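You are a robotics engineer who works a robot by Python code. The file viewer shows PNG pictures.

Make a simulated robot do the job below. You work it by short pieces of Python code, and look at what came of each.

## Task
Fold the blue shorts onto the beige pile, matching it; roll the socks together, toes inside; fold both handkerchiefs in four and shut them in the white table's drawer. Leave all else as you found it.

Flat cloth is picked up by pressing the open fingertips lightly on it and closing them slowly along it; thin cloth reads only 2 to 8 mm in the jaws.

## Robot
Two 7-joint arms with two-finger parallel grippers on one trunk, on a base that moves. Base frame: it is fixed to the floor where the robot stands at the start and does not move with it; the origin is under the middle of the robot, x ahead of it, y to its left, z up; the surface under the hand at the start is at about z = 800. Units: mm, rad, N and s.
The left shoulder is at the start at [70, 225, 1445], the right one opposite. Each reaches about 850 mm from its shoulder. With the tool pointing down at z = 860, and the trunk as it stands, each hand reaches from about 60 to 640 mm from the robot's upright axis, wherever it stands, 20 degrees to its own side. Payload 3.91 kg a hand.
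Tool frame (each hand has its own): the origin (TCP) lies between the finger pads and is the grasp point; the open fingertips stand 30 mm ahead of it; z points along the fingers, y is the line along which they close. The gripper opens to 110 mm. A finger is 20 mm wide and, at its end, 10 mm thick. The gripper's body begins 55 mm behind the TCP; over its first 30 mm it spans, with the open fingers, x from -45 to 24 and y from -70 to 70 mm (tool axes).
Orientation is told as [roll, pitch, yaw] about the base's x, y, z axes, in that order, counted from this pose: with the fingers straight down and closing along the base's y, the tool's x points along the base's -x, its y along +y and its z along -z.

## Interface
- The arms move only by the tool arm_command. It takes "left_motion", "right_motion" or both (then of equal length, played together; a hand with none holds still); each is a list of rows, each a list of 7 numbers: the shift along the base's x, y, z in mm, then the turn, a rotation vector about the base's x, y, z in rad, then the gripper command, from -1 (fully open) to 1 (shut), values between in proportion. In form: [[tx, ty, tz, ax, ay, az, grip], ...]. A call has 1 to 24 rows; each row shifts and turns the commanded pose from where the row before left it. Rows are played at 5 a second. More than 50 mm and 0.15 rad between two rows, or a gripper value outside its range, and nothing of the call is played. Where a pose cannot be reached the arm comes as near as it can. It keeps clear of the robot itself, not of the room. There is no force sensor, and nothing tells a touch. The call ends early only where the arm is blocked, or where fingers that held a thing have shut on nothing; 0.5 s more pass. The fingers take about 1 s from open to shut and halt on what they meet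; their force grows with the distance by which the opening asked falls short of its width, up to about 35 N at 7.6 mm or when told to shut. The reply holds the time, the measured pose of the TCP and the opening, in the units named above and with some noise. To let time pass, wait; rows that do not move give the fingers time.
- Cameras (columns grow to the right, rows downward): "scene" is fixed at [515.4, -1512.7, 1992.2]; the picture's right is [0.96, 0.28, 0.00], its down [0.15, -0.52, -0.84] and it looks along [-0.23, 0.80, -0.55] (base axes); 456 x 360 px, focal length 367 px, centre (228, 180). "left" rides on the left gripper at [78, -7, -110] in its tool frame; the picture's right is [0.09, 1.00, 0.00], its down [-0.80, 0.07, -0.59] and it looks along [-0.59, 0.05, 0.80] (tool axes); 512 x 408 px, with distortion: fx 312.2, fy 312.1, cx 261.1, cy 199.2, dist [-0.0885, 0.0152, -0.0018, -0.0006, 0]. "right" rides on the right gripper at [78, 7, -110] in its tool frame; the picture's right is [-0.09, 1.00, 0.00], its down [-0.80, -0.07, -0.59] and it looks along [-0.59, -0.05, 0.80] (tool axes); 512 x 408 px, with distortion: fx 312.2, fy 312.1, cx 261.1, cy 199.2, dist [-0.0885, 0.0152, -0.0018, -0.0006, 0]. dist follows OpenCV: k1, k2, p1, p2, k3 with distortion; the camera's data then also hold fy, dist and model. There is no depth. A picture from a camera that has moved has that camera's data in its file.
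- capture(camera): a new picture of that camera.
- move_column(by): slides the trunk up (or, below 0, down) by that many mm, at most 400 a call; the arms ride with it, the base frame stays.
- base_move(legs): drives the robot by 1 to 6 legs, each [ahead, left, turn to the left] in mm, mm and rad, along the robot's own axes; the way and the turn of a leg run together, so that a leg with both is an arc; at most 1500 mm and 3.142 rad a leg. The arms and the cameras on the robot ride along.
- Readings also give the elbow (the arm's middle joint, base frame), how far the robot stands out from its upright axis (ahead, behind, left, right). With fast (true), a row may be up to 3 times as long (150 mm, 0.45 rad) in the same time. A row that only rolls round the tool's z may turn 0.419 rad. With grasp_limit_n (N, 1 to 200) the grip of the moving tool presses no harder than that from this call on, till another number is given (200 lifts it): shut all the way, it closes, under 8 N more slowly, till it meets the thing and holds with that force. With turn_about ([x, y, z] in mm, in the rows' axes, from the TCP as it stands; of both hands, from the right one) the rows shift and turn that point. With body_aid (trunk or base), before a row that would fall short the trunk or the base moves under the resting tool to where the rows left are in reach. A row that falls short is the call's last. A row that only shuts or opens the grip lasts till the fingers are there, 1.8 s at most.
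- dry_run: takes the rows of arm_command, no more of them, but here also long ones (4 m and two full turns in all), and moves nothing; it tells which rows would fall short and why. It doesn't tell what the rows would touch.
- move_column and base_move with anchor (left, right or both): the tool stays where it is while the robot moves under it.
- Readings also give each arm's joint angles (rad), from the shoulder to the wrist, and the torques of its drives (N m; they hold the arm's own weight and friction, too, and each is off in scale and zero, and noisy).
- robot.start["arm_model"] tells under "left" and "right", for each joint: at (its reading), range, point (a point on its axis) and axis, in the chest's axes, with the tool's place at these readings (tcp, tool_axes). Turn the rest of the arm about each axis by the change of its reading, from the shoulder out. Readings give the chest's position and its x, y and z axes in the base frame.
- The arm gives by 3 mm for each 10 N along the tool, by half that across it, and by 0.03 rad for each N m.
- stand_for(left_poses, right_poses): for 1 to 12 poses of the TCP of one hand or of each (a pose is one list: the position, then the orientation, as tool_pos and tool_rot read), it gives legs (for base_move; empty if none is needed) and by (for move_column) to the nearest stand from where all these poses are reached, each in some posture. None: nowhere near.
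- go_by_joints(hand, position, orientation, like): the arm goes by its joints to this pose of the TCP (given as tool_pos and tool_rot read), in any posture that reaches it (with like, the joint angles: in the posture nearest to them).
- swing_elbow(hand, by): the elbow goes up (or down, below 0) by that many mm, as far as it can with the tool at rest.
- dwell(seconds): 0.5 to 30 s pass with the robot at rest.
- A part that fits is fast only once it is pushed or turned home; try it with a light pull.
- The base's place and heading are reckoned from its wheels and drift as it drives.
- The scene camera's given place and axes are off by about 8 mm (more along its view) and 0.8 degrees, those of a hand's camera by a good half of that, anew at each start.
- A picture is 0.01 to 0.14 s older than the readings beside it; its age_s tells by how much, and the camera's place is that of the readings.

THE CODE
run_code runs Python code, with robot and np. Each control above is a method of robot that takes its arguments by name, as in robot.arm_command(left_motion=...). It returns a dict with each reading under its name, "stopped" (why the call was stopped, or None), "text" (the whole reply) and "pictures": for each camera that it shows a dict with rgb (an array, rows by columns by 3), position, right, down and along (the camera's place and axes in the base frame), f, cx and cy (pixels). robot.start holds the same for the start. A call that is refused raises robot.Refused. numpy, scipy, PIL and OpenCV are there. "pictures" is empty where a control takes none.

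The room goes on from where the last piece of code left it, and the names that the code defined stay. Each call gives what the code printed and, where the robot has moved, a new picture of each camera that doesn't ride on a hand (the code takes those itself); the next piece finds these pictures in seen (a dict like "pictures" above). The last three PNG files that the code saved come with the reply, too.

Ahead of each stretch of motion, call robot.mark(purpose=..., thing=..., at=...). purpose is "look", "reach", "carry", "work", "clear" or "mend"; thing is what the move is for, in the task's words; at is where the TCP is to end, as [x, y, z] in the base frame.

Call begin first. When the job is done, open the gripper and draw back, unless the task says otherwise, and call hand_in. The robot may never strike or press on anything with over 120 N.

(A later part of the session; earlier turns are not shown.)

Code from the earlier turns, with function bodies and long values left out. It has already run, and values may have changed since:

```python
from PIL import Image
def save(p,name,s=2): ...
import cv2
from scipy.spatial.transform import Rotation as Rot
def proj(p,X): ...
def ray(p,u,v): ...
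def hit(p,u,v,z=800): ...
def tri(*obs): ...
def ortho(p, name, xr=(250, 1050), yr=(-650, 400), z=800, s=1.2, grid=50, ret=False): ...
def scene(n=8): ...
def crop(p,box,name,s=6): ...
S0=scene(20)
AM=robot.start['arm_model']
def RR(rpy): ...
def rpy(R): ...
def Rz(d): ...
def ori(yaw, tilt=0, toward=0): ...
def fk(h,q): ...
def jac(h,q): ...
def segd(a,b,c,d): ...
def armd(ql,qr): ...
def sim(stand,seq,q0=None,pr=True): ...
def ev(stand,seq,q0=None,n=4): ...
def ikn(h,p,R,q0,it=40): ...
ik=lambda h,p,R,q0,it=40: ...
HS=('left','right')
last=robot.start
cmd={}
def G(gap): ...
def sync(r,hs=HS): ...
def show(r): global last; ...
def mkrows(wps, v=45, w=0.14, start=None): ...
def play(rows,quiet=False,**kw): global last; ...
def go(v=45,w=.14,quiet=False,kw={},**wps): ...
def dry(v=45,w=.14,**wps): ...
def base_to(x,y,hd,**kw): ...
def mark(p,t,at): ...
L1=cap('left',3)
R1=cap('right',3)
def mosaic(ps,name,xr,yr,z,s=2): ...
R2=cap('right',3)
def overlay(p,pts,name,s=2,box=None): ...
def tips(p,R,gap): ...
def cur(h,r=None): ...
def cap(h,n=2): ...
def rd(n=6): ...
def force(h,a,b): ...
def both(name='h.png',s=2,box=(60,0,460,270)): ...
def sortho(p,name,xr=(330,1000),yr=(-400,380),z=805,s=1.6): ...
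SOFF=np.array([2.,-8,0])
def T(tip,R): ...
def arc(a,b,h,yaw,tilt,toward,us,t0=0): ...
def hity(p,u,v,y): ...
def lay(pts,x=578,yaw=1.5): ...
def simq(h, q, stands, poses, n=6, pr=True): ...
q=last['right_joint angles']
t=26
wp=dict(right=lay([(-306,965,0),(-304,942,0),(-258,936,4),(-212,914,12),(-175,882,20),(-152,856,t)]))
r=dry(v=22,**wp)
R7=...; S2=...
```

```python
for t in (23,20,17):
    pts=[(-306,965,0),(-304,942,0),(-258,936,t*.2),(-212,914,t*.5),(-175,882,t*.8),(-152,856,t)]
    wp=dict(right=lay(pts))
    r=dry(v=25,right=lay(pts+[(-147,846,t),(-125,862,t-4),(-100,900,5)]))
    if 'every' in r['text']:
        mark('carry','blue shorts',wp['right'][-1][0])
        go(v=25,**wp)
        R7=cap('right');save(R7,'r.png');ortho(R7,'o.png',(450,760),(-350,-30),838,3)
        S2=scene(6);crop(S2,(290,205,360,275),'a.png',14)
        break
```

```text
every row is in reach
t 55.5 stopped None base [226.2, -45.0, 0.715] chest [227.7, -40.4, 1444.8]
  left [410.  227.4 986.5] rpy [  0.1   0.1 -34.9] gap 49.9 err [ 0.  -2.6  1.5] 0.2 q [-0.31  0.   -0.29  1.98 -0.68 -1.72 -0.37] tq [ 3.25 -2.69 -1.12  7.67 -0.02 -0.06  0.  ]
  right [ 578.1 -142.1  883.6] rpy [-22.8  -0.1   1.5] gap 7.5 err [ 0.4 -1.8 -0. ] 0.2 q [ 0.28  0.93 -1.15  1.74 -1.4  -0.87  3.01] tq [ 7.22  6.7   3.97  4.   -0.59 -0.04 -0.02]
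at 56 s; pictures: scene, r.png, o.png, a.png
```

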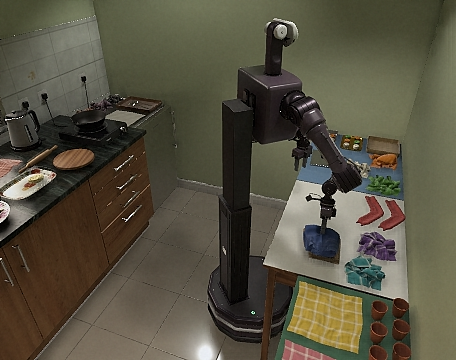

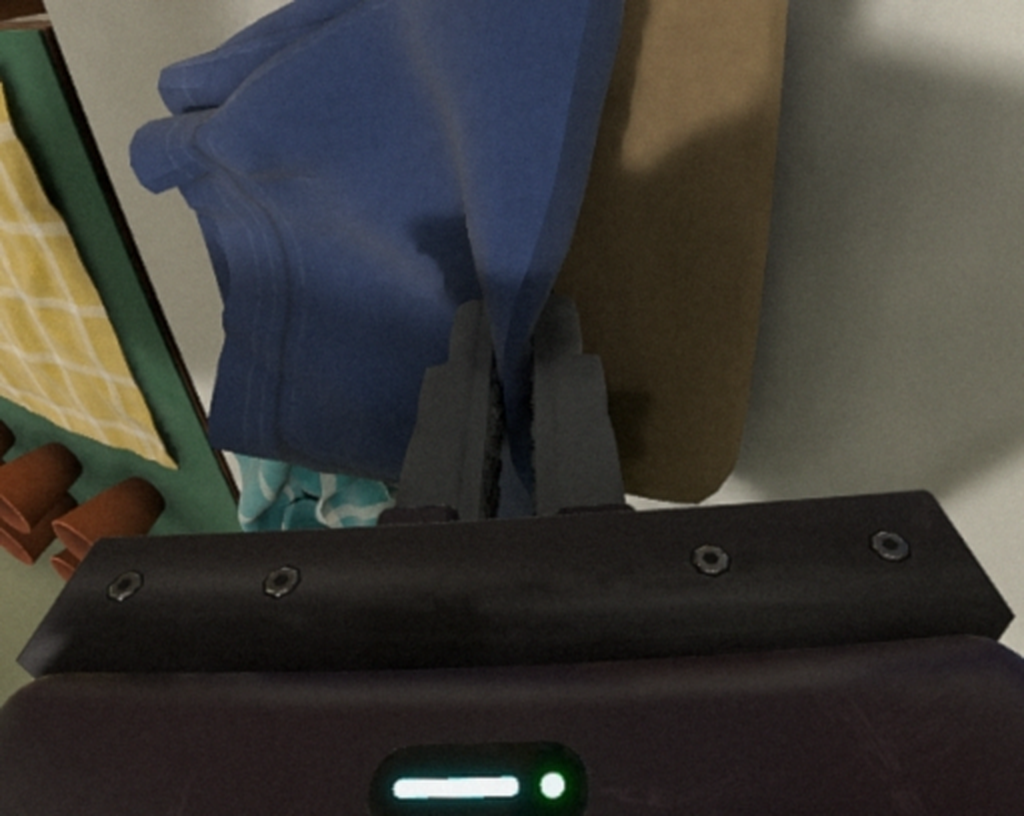

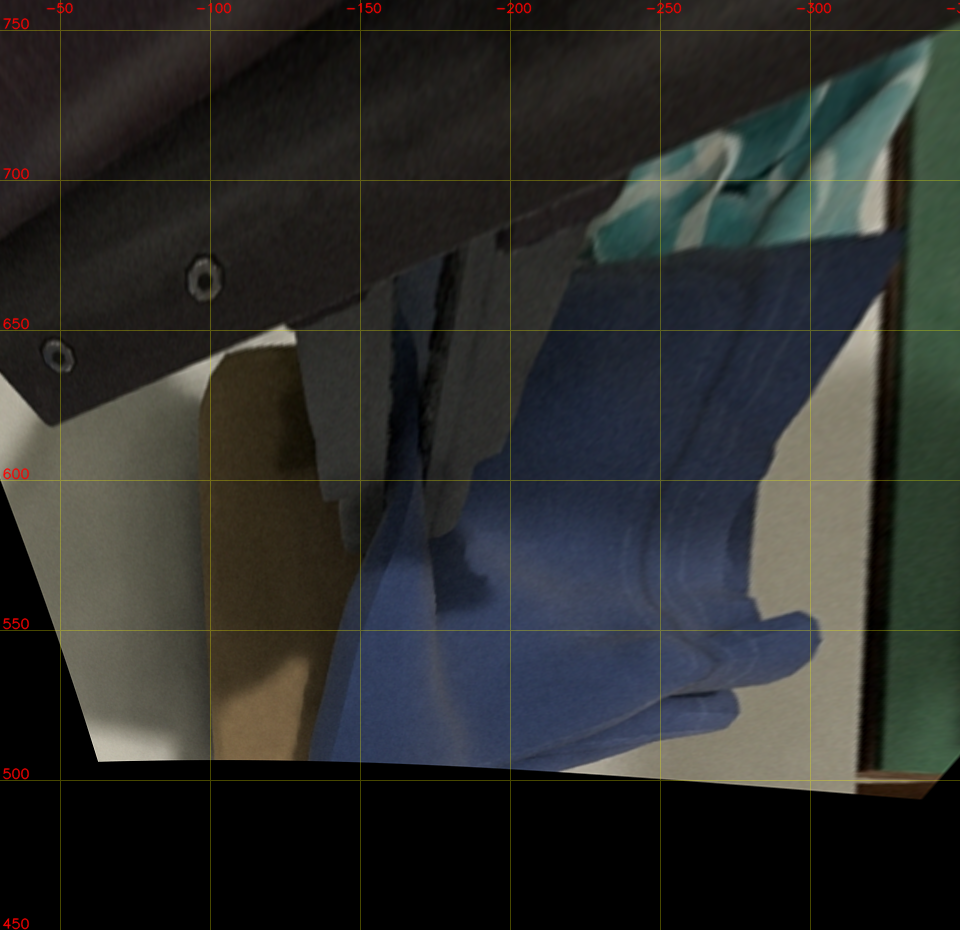

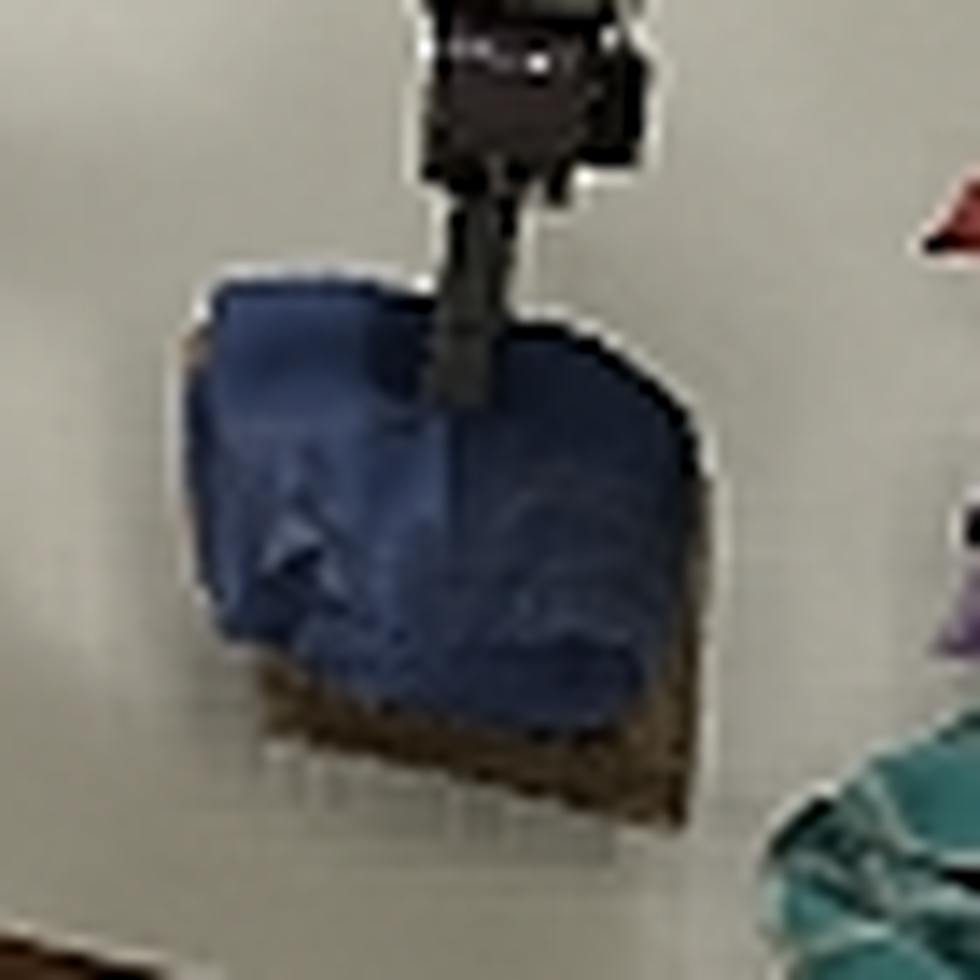

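```python
q=dict(S2);q['position']=S2['position']+SOFF
print('tip check',proj(q,cmd['right'][0]+30*cmd['right'][1][:,2]+[0,-12,4]),'seen',(290+460/14,205+405/14))
print('far waist corner',tri((R7,105,223),(q,335.7,253.5)))
print('pleat top',tri((R7,67,76),(q,311.3,242.3)))
print('near corner',tri((R7,81,40),(q,306.5,250)))
for z in (820,828,835):print(z,[hit(R7,*uv,z).round() for uv in [(348,250),(369,228),(392,5)]],[hit(R1,*uv,z).round() for uv in [(240,135),(254,112),(111,148),(64,27)]])
ortho(q,'a.png',(450,720),(-330,-30),845,3.3)
```

```text
tip check [322.9  233.02] seen (322.85714285714283, 233.92857142857142)
far waist corner (array([ 643.02, -285.84,  864.56]), [array([-0.9, -4.2]), array([ 0.7, -0.3])])
pleat top (array([ 532.27, -253.16,  869.64]), [array([0.1, 0.4]), array([-0.1,  0. ])])
near corner (array([ 518.86, -273.23,  837.73]), [array([-1. , -2.9]), array([0.4, 0. ])])
820 [array([ 659., -107.,  820.]), array([635., -96., 820.]), array([ 510., -102.,  820.])] [array([ 663., -123.,  820.]), array([ 637., -104.,  820.]), array([ 664., -279.,  820.]), array([ 531., -279.,  820.])]
828 [array([ 651., -106.,  828.]), array([628., -96., 828.]), array([ 510., -102.,  828.])] [array([ 659., -122.,  828.]), array([ 634., -104.,  828.]), array([ 660., -275.,  828.]), array([ 530., -275.,  828.])]
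835 [array([ 644., -106.,  835.]), array([622., -96., 835.]), array([ 509., -102.,  835.])] [array([ 656., -122.,  835.]), array([ 632., -104.,  835.]), array([ 657., -270.,  835.]), array([ 530., -271.,  835.])]
at 56 s; pictures: a.png
```

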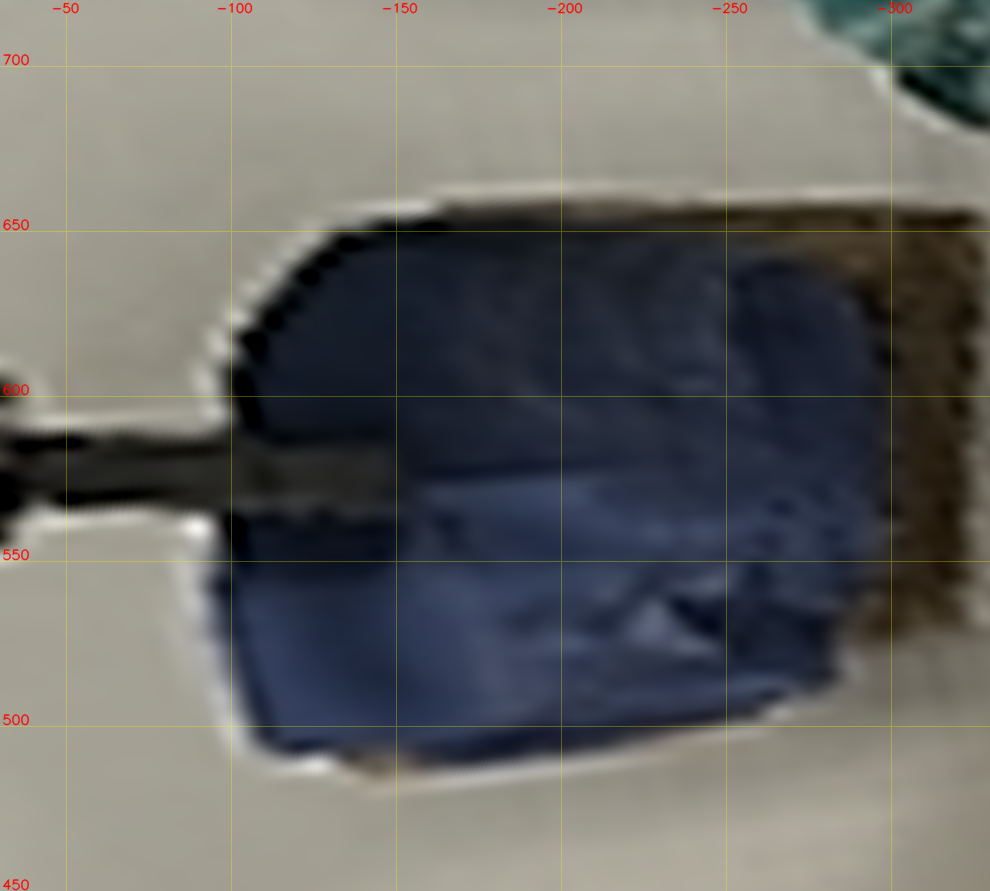

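```python
w=lay([(-146,844,22)],x=581)
p0=w[0][0];R_=w[0][1]
wp=dict(right=[(p0,R_,None,2),(p0+[0,8,5],R_,G(34),3),(T((581,-112,858),ori(1.5,16,91.5)),ori(1.5,16,91.5),G(44),2),(T((578,-85,885),ori(1.5,8,91.5)),ori(1.5,8,91.5),G(60),2),((560,-140,975),ori(1.5),G(100))])
r=dry(v=35,**wp)
if 'every' in r['text']:
    mark('clear','blue shorts',wp['right'][-1][0])
    go(v=35,**wp)
    R8=cap('right');save(R8,'r.png');ortho(R8,'o.png',(450,760),(-350,-30),840,3)
    S2=scene(6);crop(S2,(290,205,360,275),'a.png',14)
```

```text
every row is in reach
t 59.0 stopped None base [226.2, -45.0, 0.715] chest [227.5, -41.0, 1444.8]
  left [409.8 227.3 986.5] rpy [  0.1   0.1 -34.9] gap 49.9 err [-0.2 -2.7  1.5] 0.2 q [-0.31 -0.   -0.29  1.98 -0.68 -1.72 -0.37] tq [ 3.35 -2.62 -0.92  7.43  0.   -0.07 -0.04]
  right [ 559.8 -141.9  975.4] rpy [-0.2  0.   1.6] gap 100.3 err [-0.2 -1.9  0.4] 0.3 q [ 0.07  1.49 -1.07  2.28 -0.75 -0.66  2.73] tq [ 3.63  9.54  3.02  3.89  0.01  0.12 -0.03]
at 59 s; pictures: scene, r.png, o.png, a.png
```

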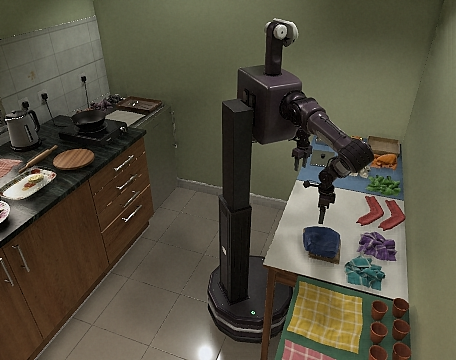

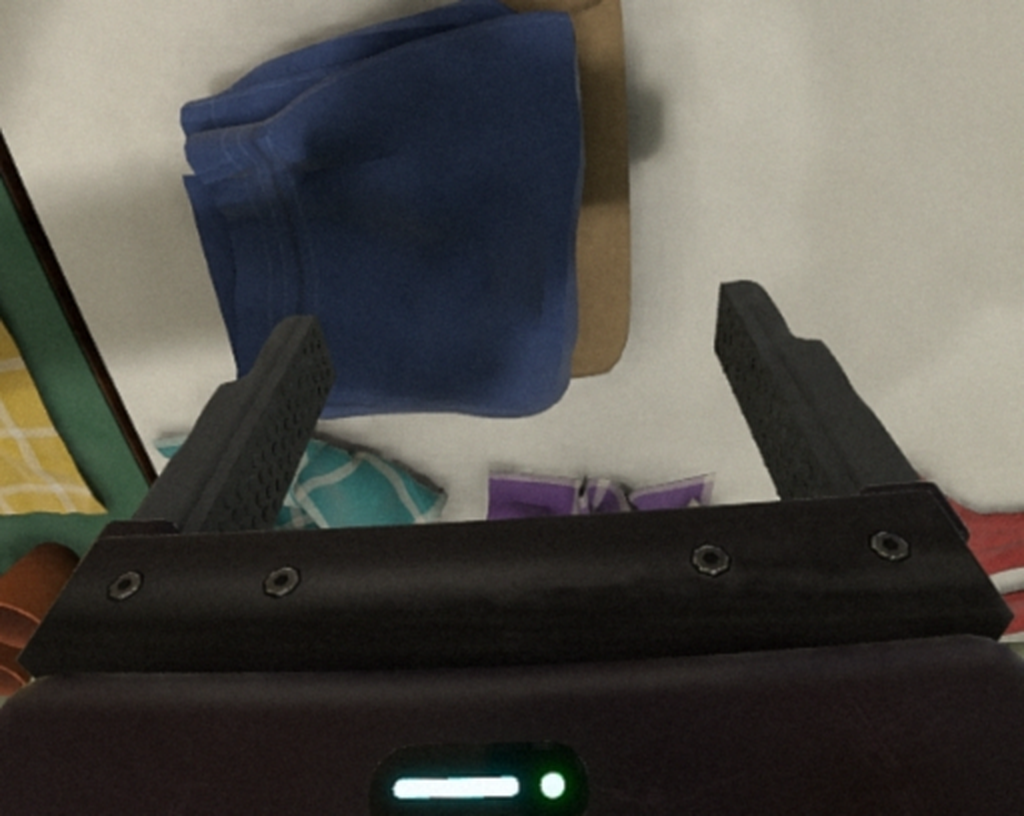

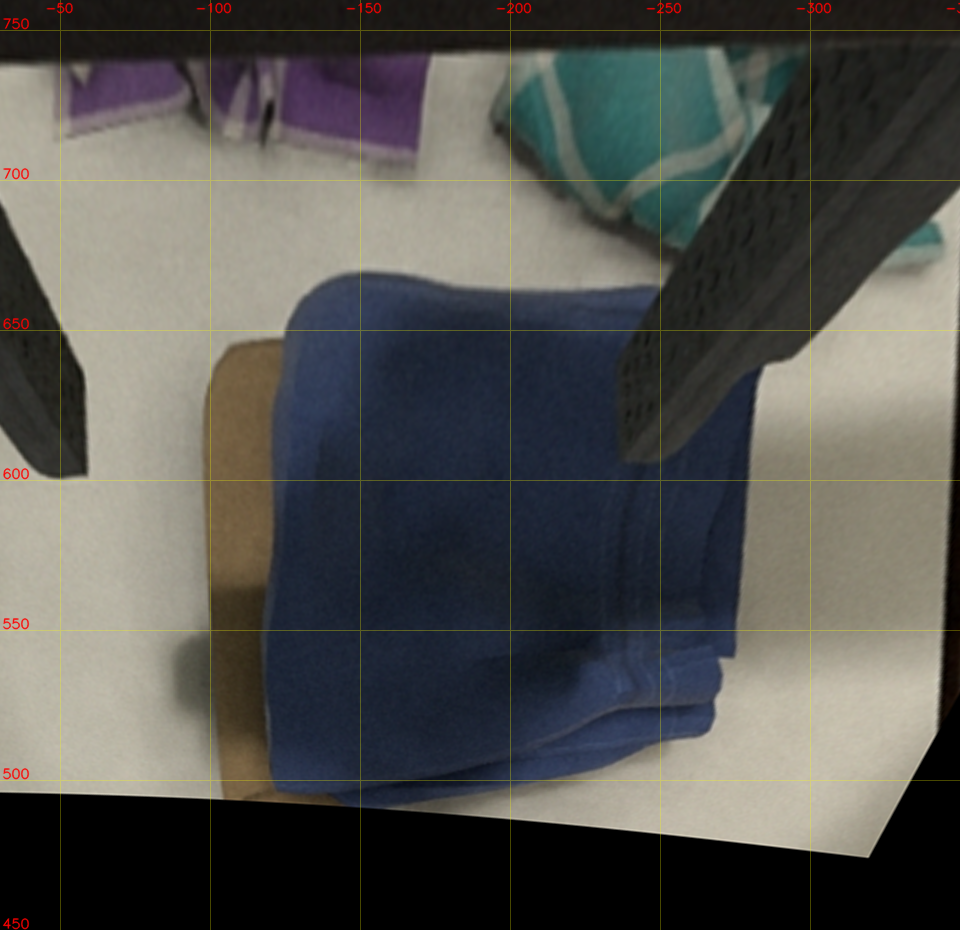

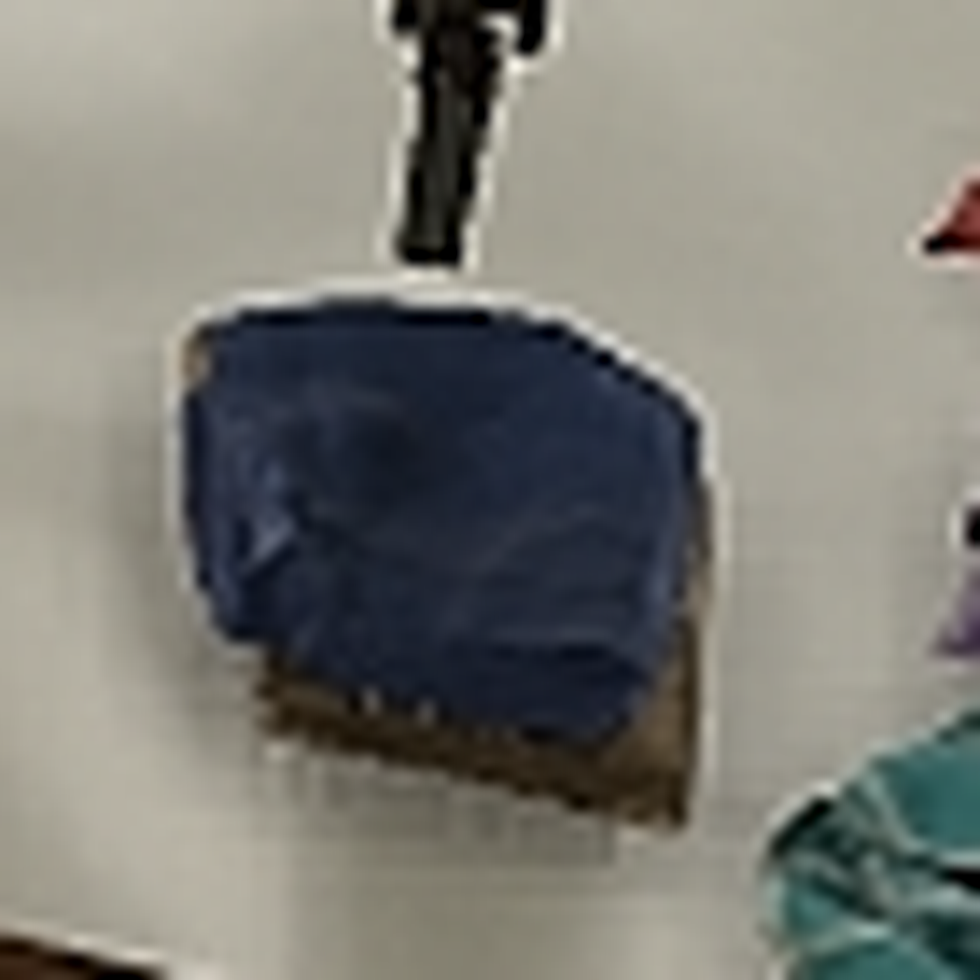

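```python
Rv=ori(90,22,-90)
wp=dict(right=[((575,-250,965),ori(50,8,-90),G(100)),(T((585,-322,880),Rv),Rv,G(100))])
r=dry(**wp)
if 'every' in r['text']:
    mark('look','blue shorts',wp['right'][-1][0])
    go(**wp)
    R9=cap('right',4)
    def bright(p,g=.6):
        q=dict(p);q['rgb']=(255*(p['rgb']/255.)**g).astype(np.uint8);return q
    crop(bright(R9),(60,40,460,270),'r.png',3)
```

```text
every row is in reach
t 62.8 stopped None base [226.2, -45.0, 0.715] chest [227.6, -42.1, 1444.8]
  left [410.  227.4 986.5] rpy [  0.1   0.1 -34.9] gap 49.9 err [ 0.  -2.6  1.5] 0.2 q [-0.31 -0.   -0.29  1.98 -0.68 -1.72 -0.38] tq [ 3.34 -2.51 -0.77  7.58 -0.02 -0.06 -0.03]
  right [ 585.6 -334.7  908.7] rpy [  0.2 -22.3  89.9] gap 100.3 err [ 0.6 -1.5  0.9] 0.4 q [-0.31  1.61 -1.46  1.71  0.46  0.2   0.72] tq [-0.68 13.54 -1.56  0.62  0.39  0.24  0.04]
at 63 s; pictures: scene, r.png
```

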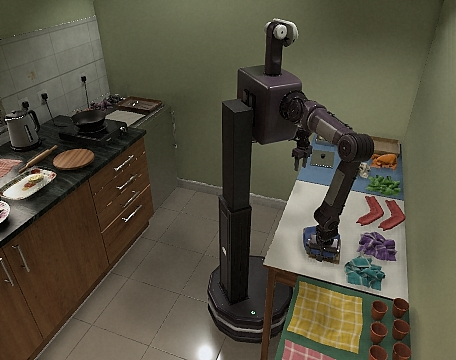

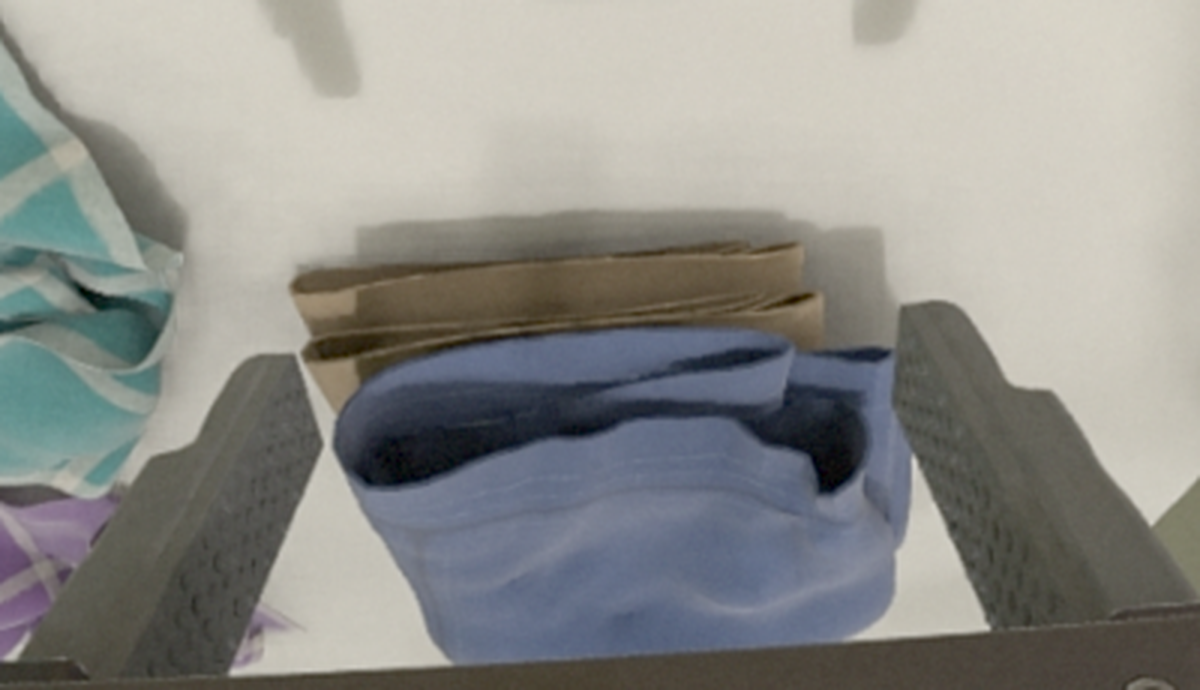

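```python
def side(p,name,y,xr,zr,s=6,g=.6):
    H=int((zr[1]-zr[0])*s);W=int((xr[1]-xr[0])*s)
    jj,ii=np.meshgrid(np.arange(W),np.arange(H))
    X=np.stack([xr[0]+jj/s,np.full(ii.shape,y),zr[1]-ii/s],-1);uv=proj(p,X).astype(np.float32)
    im=cv2.remap(bright(p,g)['rgb'],uv[...,0],uv[...,1],cv2.INTER_CUBIC)
    for x in range(xr[0],xr[1],20):
        j=int((x-xr[0])*s);im[:,j]=im[:,j]*.7+np.array([70,70,0]);cv2.putText(im,str(x),(j,12),0,.45,(255,0,0),1)
    for z in range(zr[0]+20,zr[1],20):
        i=int((zr[1]-z)*s);im[i]=im[i]*.7+np.array([70,70,0]);cv2.putText(im,str(z),(0,i),0,.45,(255,0,0),1)
    Image.fromarray(im).save(name)
side(R9,'a.png',-270,(480,700),(780,920))
c=lambda u,v:(60+u/3,40+v/3)
print('lower waist corner',tri((R9,*c(790,350)),(R8,92,88)))
print('top corner curl',tri((R9,*c(830,490)),(R8,93,72)))
print('hem corner',tri((R9,*c(892,355)),(R8,91,53)))
crop(bright(R8),(70,20,190,130),'b.png',8)
```

```text
lower waist corner (array([ 542.04, -274.11,  839.38]), [array([ 0.5, -0.2]), array([0.2, 0.5])])
top corner curl (array([ 529.48, -253.54,  865.5 ]), [array([ 7.2, -1.9]), array([4. , 7.4])])
hem corner (array([ 516.41, -266.57,  837.5 ]), [array([ 0.1, -0.1]), array([0.1, 0.1])])
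at 63 s; pictures: a.png, b.png
```

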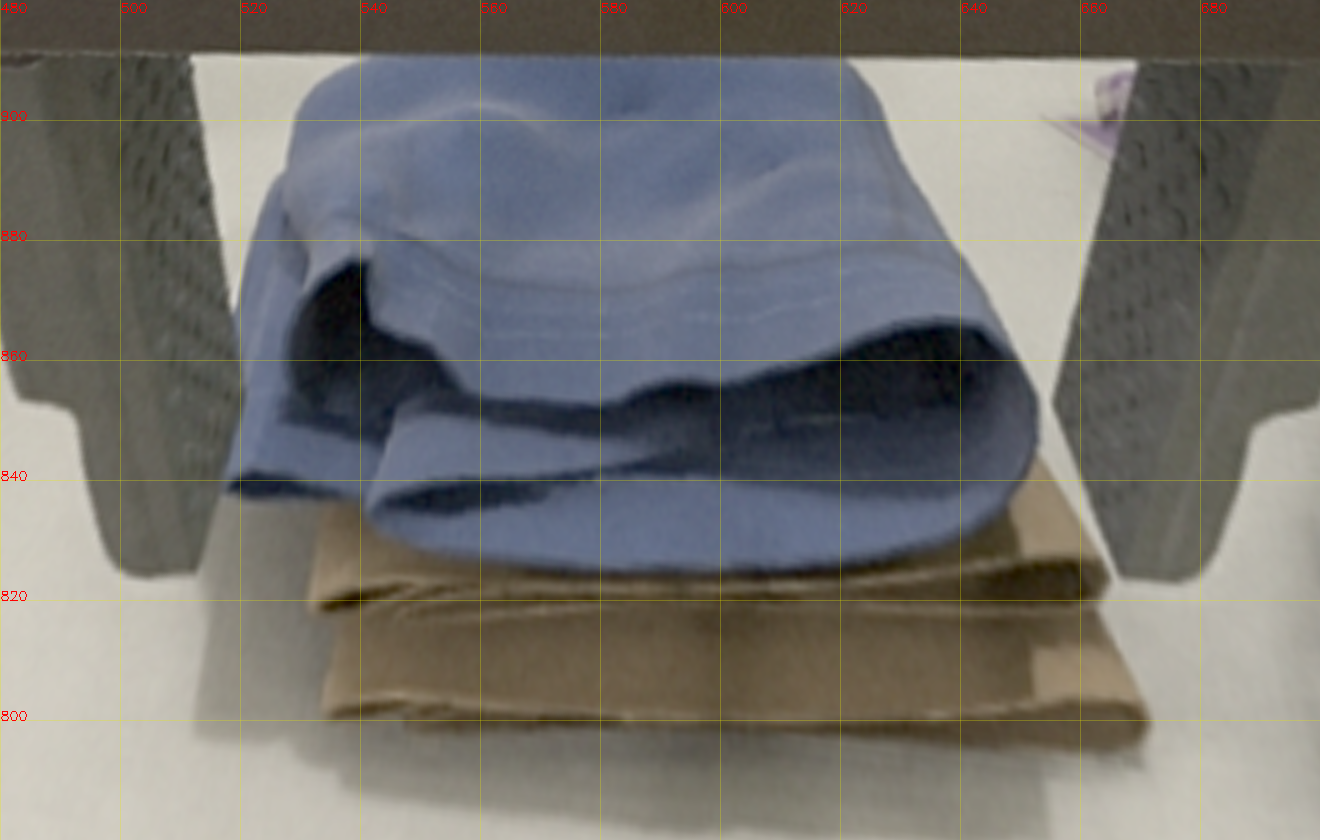

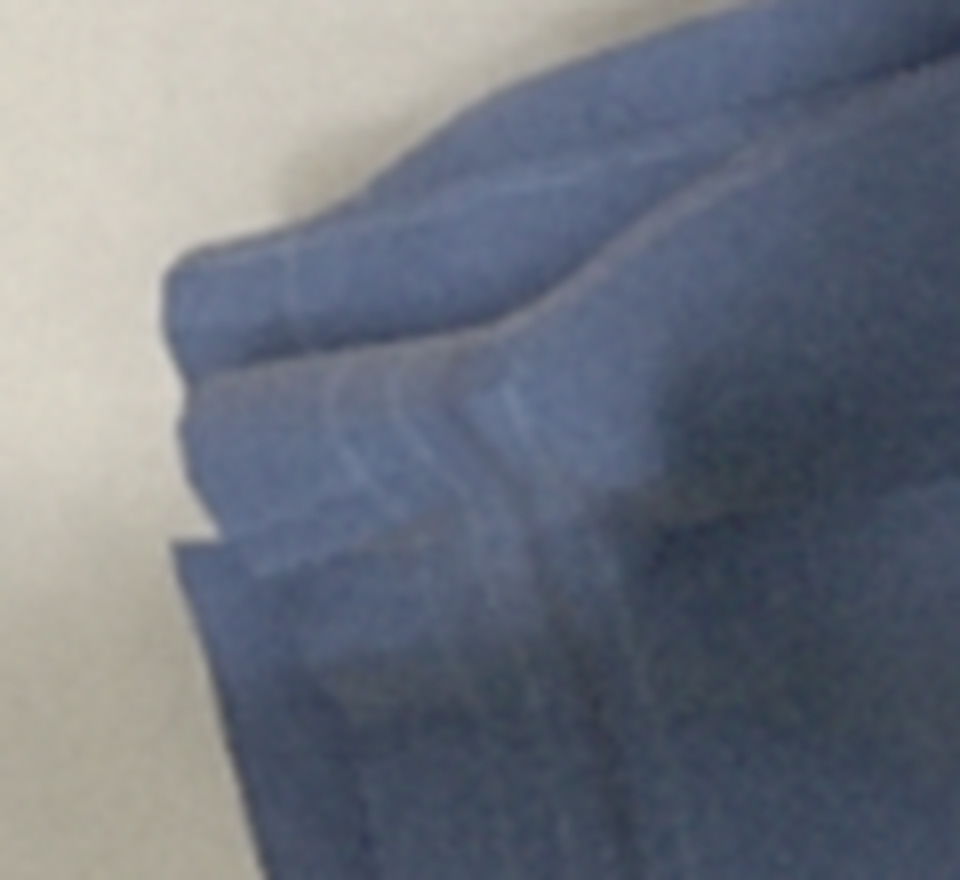

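```python
Rv=ori(90,5,-90)
wp=dict(right=[(T((520,-275,890),Rv),Rv,G(10),4),(T((503,-252,868),Rv),Rv,G(0),2),(T((506,-250,855),Rv),Rv,None,1),(T((542,-250,853),Rv),Rv,None,4),(T((545,-250,846),Rv),Rv,None,2),(T((545,-256,880),Rv),Rv,None,2),(T((560,-300,900),ori(90,15,-90)),ori(90,15,-90),G(100),3)])
r=dry(**wp)
if 'every' in r['text']:
    mark('mend','blue shorts',T((545,-250,846),Rv))
    go(**wp)
    R9=cap('right',4);side(R9,'a.png',-268,(480,700),(780,920))
    S2=scene(6);crop(S2,(290,205,360,275),'b.png',14)
```

```text
every row is in reach
t 67.1 stopped None base [226.2, -45.0, 0.715] chest [227.7, -41.6, 1444.8]
  left [410.  227.6 986.4] rpy [  0.1   0.1 -34.9] gap 49.9 err [ 0.  -2.4  1.4] 0.2 q [-0.31 -0.   -0.29  1.98 -0.68 -1.72 -0.38] tq [ 3.22 -2.59 -1.25  7.89  0.   -0.04  0.03]
  right [ 560.7 -309.   930.2] rpy [  0.1 -15.   90.4] gap 100.1 err [ 0.7 -1.2  1.2] 0.5 q [-0.3   1.71 -1.43  1.95  0.34 -0.04  0.66] tq [-1.07 11.72 -1.58  1.63  0.35  0.12 -0.04]
at 67 s; pictures: scene, a.png, b.png
```

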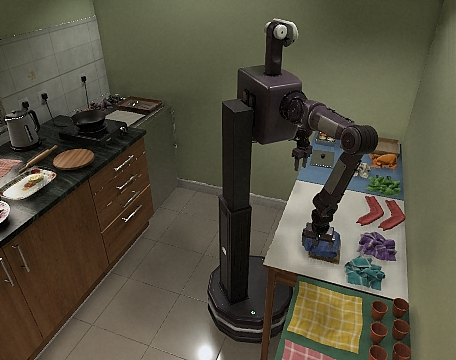

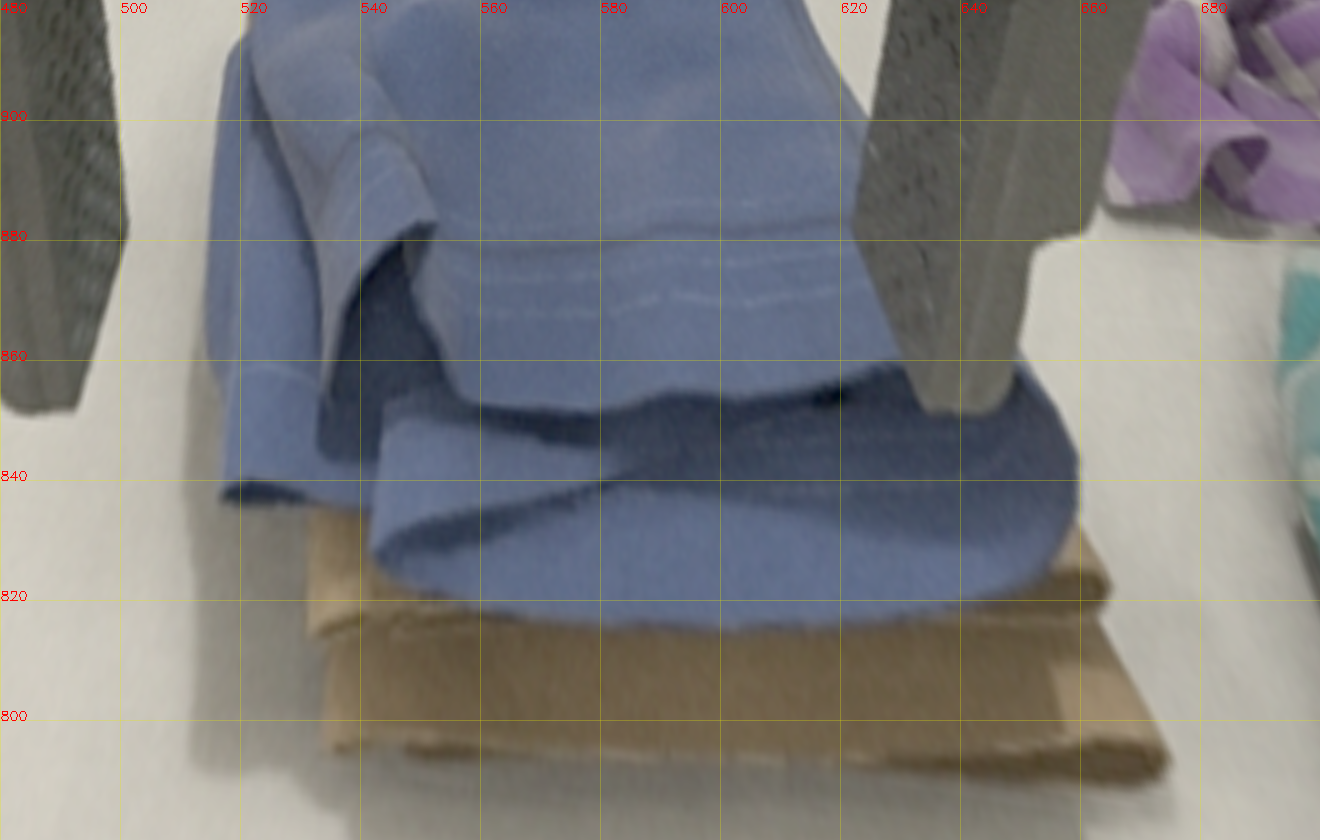

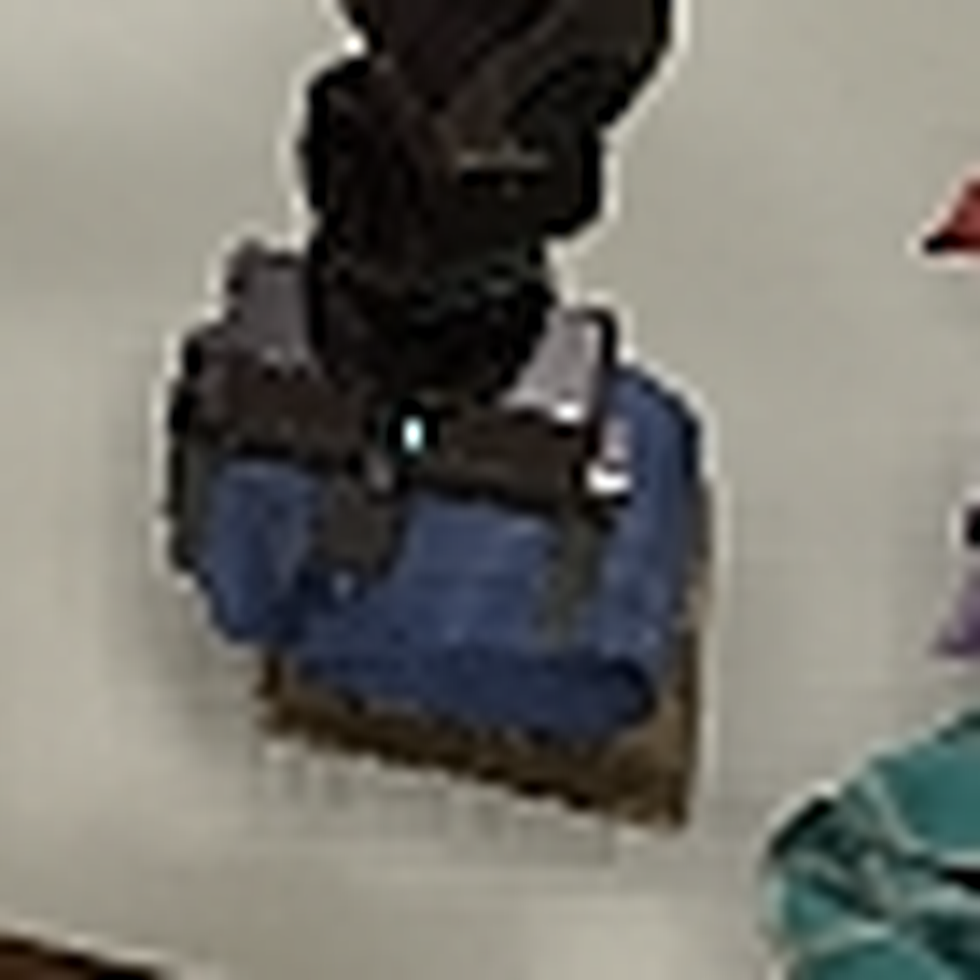

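```python
crop(S0,(165,160,300,335),'a.png',6)
for X in [(-60,-60,320),(-60,-60,750),(0,-60,750),(-180,-60,320),(260,0,250)]:print(X,proj(S0,np.array(X)-SOFF).round(1))
overlay(S0,[np.array([(-180,-65,z),(-50,-65,z),(-50,65,z),(-180,65,z)])-SOFF for z in (300,750)],'a.png',6,(165,160,300,335))
for p in (L1,):print([hit(p,*uv,800).round() for uv in [(0,230),(20,232)]])
print([hit(R2,*uv,800).round() for uv in [(0,222),(55,248)]],[hit(R1,*uv,800).round() for uv in [(506,280)]])
```

```text
(-60, -60, 320) [204.1 269.8]
(-60, -60, 750) [201.3 214.1]
(0, -60, 750) [211.8 216. ]
(-180, -60, 320) [185.7 265.7]
(260, 0, 250) [257.4 281.9]
[array([964., -49., 800.]), array([964., -20., 800.])]
[array([960., -38., 800.]), array([963.,  51., 800.])] [array([1001.,  328.,  800.])]
at 67 s; pictures: a.png
```

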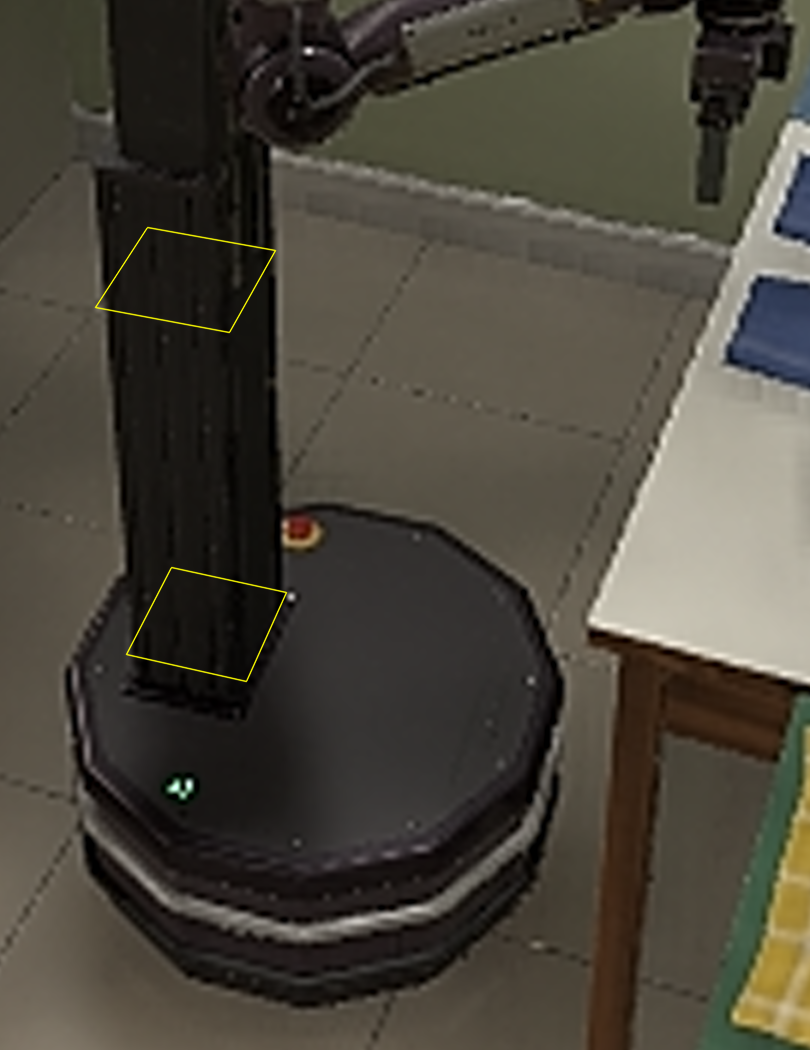

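```python
st=(340,5,8,1385)
simq('left',last['left_joint angles'],[st]*3,[((647,129,986),ori(-68)),((900,258,900),ori(2,5,180)),((905,258,832),ori(2,5,180))])
simq('right',last['right_joint angles'],[st]*3,[((481,-403,930),ori(57)),((865,55,900),ori(-33)),((865,55,832),ori(-33))])
mark('reach','socks',[850,55,960])
go(right=[((560,-300,975),ori(65),G(60))],quiet=True)
r=base_to(340,5,8)
wp=dict(left=[((815,245,975),ori(2,5,180),G(50))],right=[((680,-150,990),ori(0),G(50)),((790,50,975),ori(-30),G(50))])
wp['left']=[((720,190,986),ori(-35),G(50))]+wp['left']
r=dry(**wp)
if 'every' in r['text']:
    go(**wp)
    L10=cap('left');R10=cap('right')
    ortho(L10,'l.png',(700,1020),(-40,380),805,3);ortho(R10,'r.png',(700,1020),(-60,360),805,3)
```

```text
(340, 5, 8, 1385) [-0.27  0.05 -0.43  2.13 -0.23 -1.87 -0.68] e=0,0
   (340, 5, 8, 1385) [ 0.44 -0.07 -0.09  1.08  0.19 -1.44 -0.18] e=0,0
   (340, 5, 8, 1385) [ 0.52 -0.06 -0.09  0.77  0.01 -1.21 -0.01] e=0,0
   (340, 5, 8, 1385) [-0.16  1.93 -1.4   2.22 -0.   -0.3   0.78] e=0,0
   (340, 5, 8, 1385) [ 0.98  0.06 -1.22  0.78 -1.31 -0.61  2.82] e=0,0
   (340, 5, 8, 1385) [ 0.87 -0.05 -1.08  0.5  -1.05 -0.71  2.46] e=0,0
t 70.9 stopped None base [338.8, 11.9, 0.114] chest [340.9, 6.5, 1444.8]
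  left [643.5 124.8 986.4] rpy [  0.1   0.2 -69.4] gap 49.9 err [0. 0. 0.] 0.0 q [-0.31 -0.   -0.29  1.98 -0.68 -1.72 -0.37] tq [ 2.83 -2.13 -0.76  7.79 -0.06  0.   -0.01]
  right [ 467.9 -396.5  975.4] rpy [ 0.1 -0.4 30.5] gap 59.6 err [0. 0. 0.] 0.0 q [-0.22  1.87 -1.36  2.2   0.03 -0.34  1.21] tq [ 0.22 11.17 -0.9   2.23  0.06 -0.1  -0.06]
right hand would fall short: row 13, 14 (row 13: joint 5, 7 at its end (1 is at the shoulder); short by 28.0 mm and 0.07 rad; another posture of the arm reaches the last pose; with body_aid the robot looks for a place from which the rows are in reach)
at 71 s; pictures: scene
```

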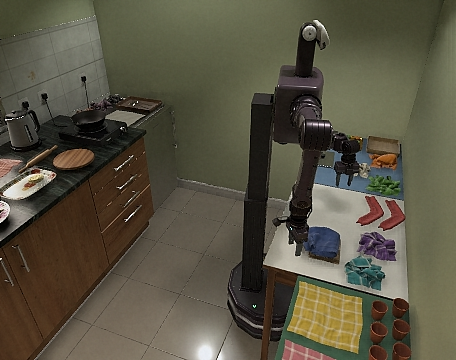

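```python
def stand_now():
    bx,by,h=last['robot x, y, heading'];c=last['chest position'];return (c[0]-5,c[1]-4,np.degrees(h),c[2])
o=simq('right',AM['right']['at'],[stand_now()],[((790,45,985),ori(-30))])
mark('reach','socks',[815,245,975])
go(left=[((815,245,975),ori(2,5,180),G(50))],quiet=True)
mark('reach','socks',[790,45,985])
r=robot.go_by_joints(hand='right',position=[790,45,985],orientation=[float(a) for a in rpy(ori(-30))],like=[float(a) for a in o[-1][0]])
sync(r,['right']);show(r)
L10=cap('left');R10=cap('right')
ortho(L10,'l.png',(700,1020),(-40,380),805,3);ortho(R10,'r.png',(700,1020),(-60,360),805,3)
```

```text
(335.9, 2.5, np.float64(6.531718864491385), 1444.8) [ 0.19 -0.09 -0.56  1.47  0.24 -1.68  0.96] e=0,0
t 78.0 stopped None base [338.9, 11.9, 0.114] chest [342.7, 10.6, 1444.5]
  left [814.8 247.5 974.4] rpy [-0.3 -5.1  2. ] gap 49.9 err [-0.2  2.5 -0.6] 0.2 q [ 0.11 -0.02 -0.06  1.56 -0.17 -1.58  0.15] tq [10.33 -1.01 -0.15  7.86  0.    0.03 -0.01]
  right [790.6  44.5 985.2] rpy [ -0.2  -0.1 -30.2] gap 59.6 err [0. 0. 0.] 0.0 q [ 0.17 -0.07 -0.55  1.51  0.21 -1.69  0.99] tq [10.89 -4.67 -0.2   7.65 -0.09 -0.08 -0.02]
at 78 s; pictures: scene, l.png, r.png
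```

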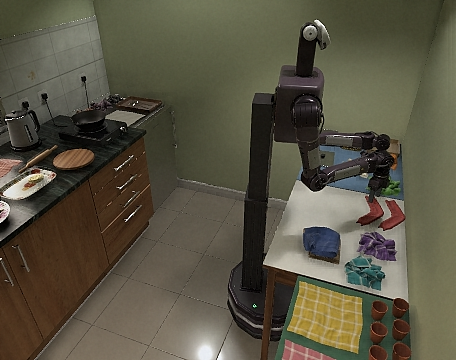

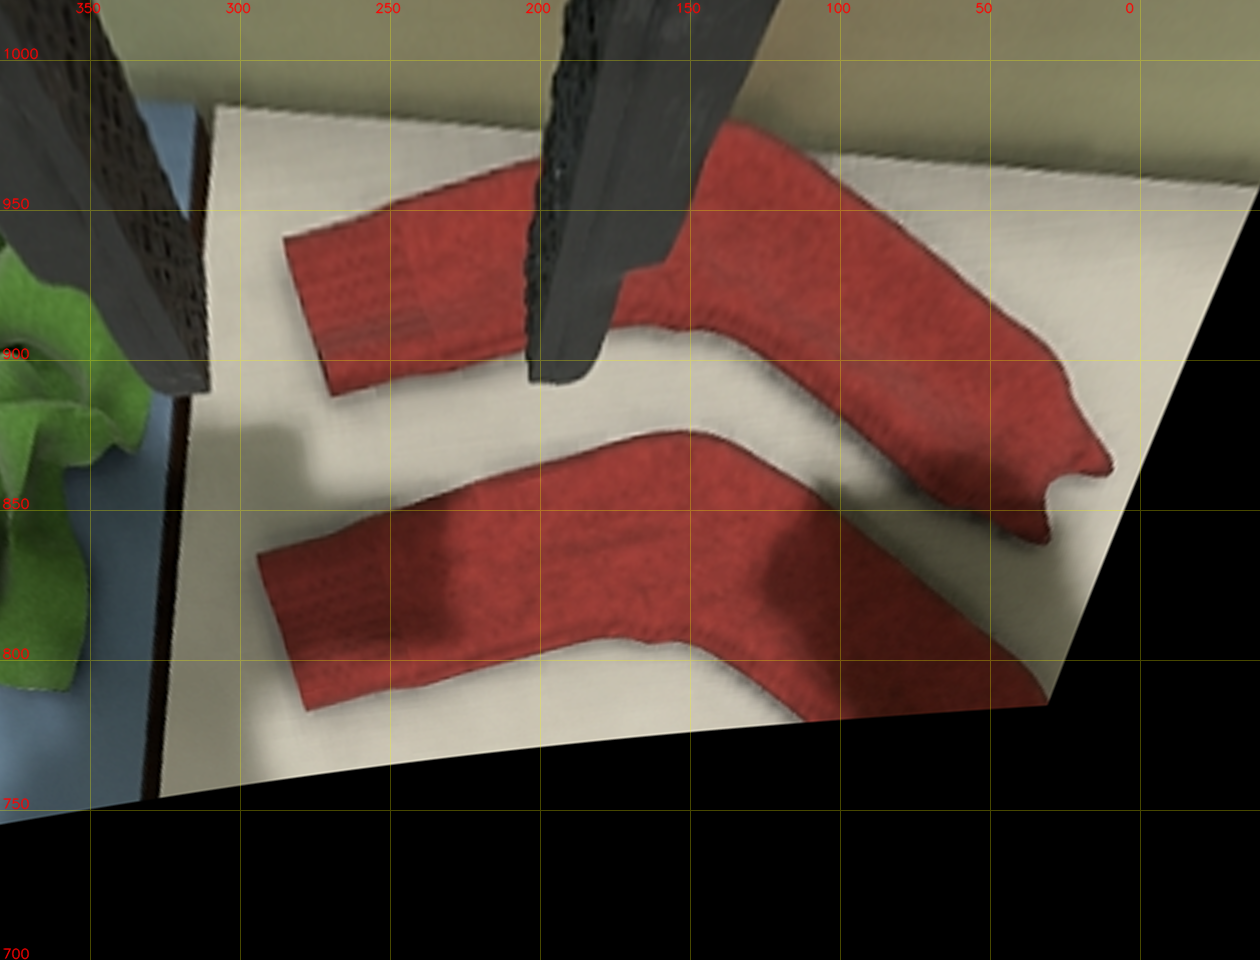

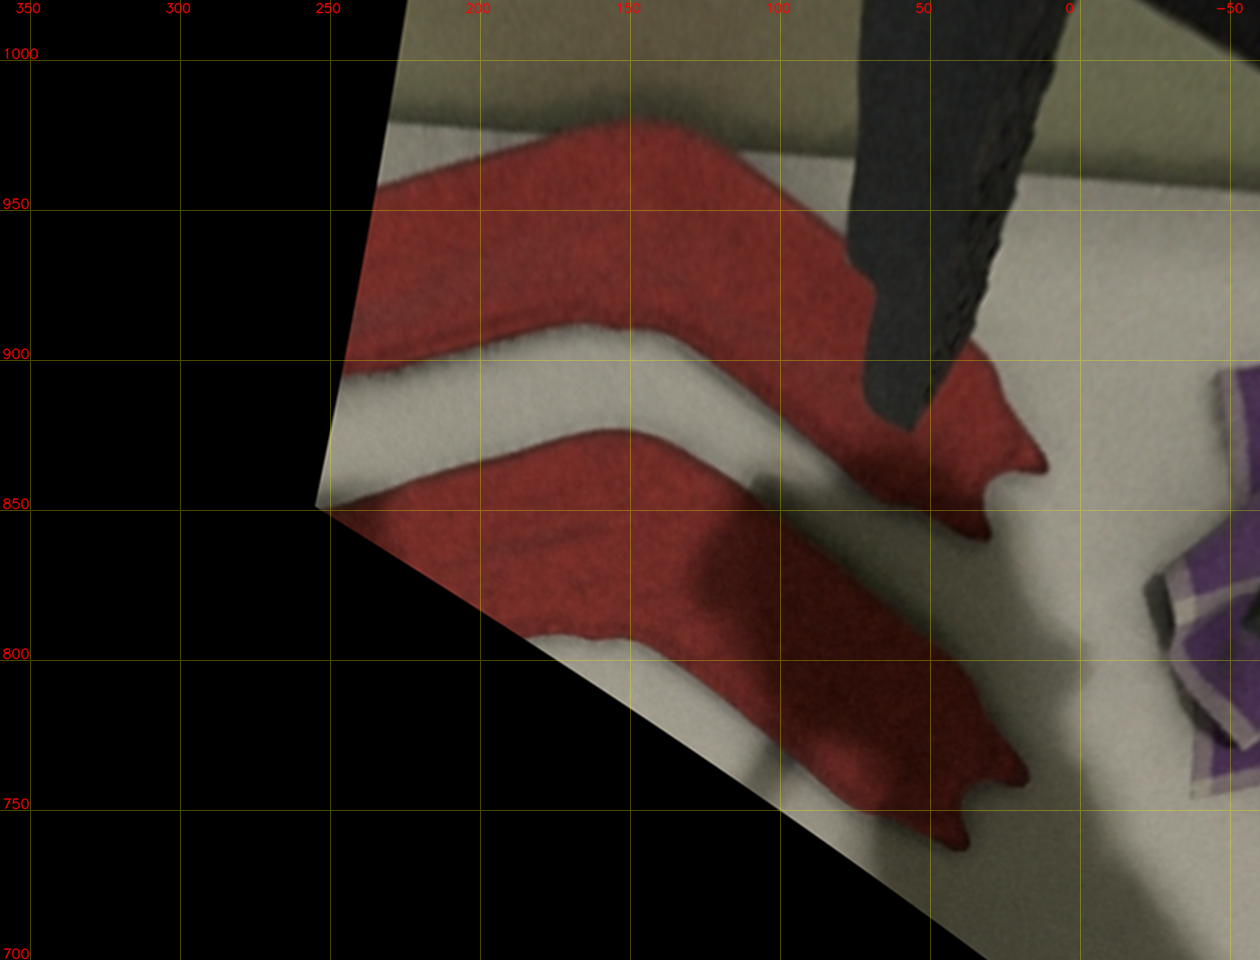

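```python
mark('reach','socks',[912,249,831])
r=robot.move_column(by=-65);sync(r);show(r)
Rl=ori(10,3,180);Rr=ori(-36)
wp=dict(left=[(T((905,247,850),Rl),Rl,G(38)),(T((912,247,808),Rl),Rl,G(38),2)],right=[(T((868,54,850),Rr),Rr,G(38)),(T((875,55,808),Rr),Rr,G(38),2)])
r=dry(**wp)
if 'every' in r['text']:
    a=go(**wp)
    b=go(left=[(T((912,247,800.5),Rl),Rl,None,2)],right=[(T((875,55,799.5),Rr),Rr,None,2)])
    for h in HS:print(force(h,a,b))
    both();
```

```text
t 79.4 stopped None base [338.9, 11.9, 0.114] chest [342.4, 10.3, 1380.2]
  left [814.5 247.1 910.4] rpy [-0.3 -5.2  2. ] gap 49.9 err [0. 0. 0.] 0.0 q [ 0.11 -0.02 -0.05  1.56 -0.21 -1.58  0.18] tq [10.4  -0.54  0.18  7.77 -0.07  0.13 -0.06]
  right [790.2  44.2 920.5] rpy [ -0.2  -0.2 -30.2] gap 59.6 err [0. 0. 0.] 0.0 q [ 0.17 -0.07 -0.55  1.51  0.2  -1.69  0.99] tq [10.85 -5.39  0.07  7.42 -0.04  0.09 -0.05]
every row is in reach
t 82.2 stopped None base [338.9, 11.9, 0.114] chest [344.2, 10.6, 1380.0]
  left [911.1 246.6 838. ] rpy [-0.3 -2.9  9.9] gap 38.1 err [ 0.7 -0.4  0. ] 0.3 q [ 0.53 -0.03 -0.11  0.81 -0.09 -1.29  0.26] tq [15.13 -1.54  0.14  7.88  0.04 -0.04  0.01]
  right [874.5  55.7 837.1] rpy [  0.1   0.2 -35.7] gap 37.6 err [-0.5  0.7 -0.9] 0.4 q [ 0.5  -0.15 -0.41  0.83 -0.3  -1.33  1.46] tq [15.7  -3.97 -0.02  7.25 -0.08 -0.08  0.03]
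t 83.0 stopped None base [338.9, 11.9, 0.114] chest [342.4, 10.1, 1380.2]
  left [911.4 246.8 832.7] rpy [-0.2 -3.1  9.9] gap 38.1 err [ 1.  -0.2  2.2] 0.4 q [ 0.55 -0.03 -0.12  0.77 -0.09 -1.26  0.26] tq [13.58 -1.67 -0.15  5.81  0.01  0.03 -0.01]
  right [874.9  56.  831.7] rpy [  0.3   0.1 -35.7] gap 37.6 err [-0.1  1.   2.2] 0.4 q [ 0.51 -0.15 -0.41  0.79 -0.29 -1.3   1.45] tq [13.89 -3.23  0.28  5.89 -0.12 -0.05 -0.05]
[ 1.87 -0.59 -5.71]
[ 0.26 -0.05 -4.1 ]
at 83 s; pictures: scene, h.png
```

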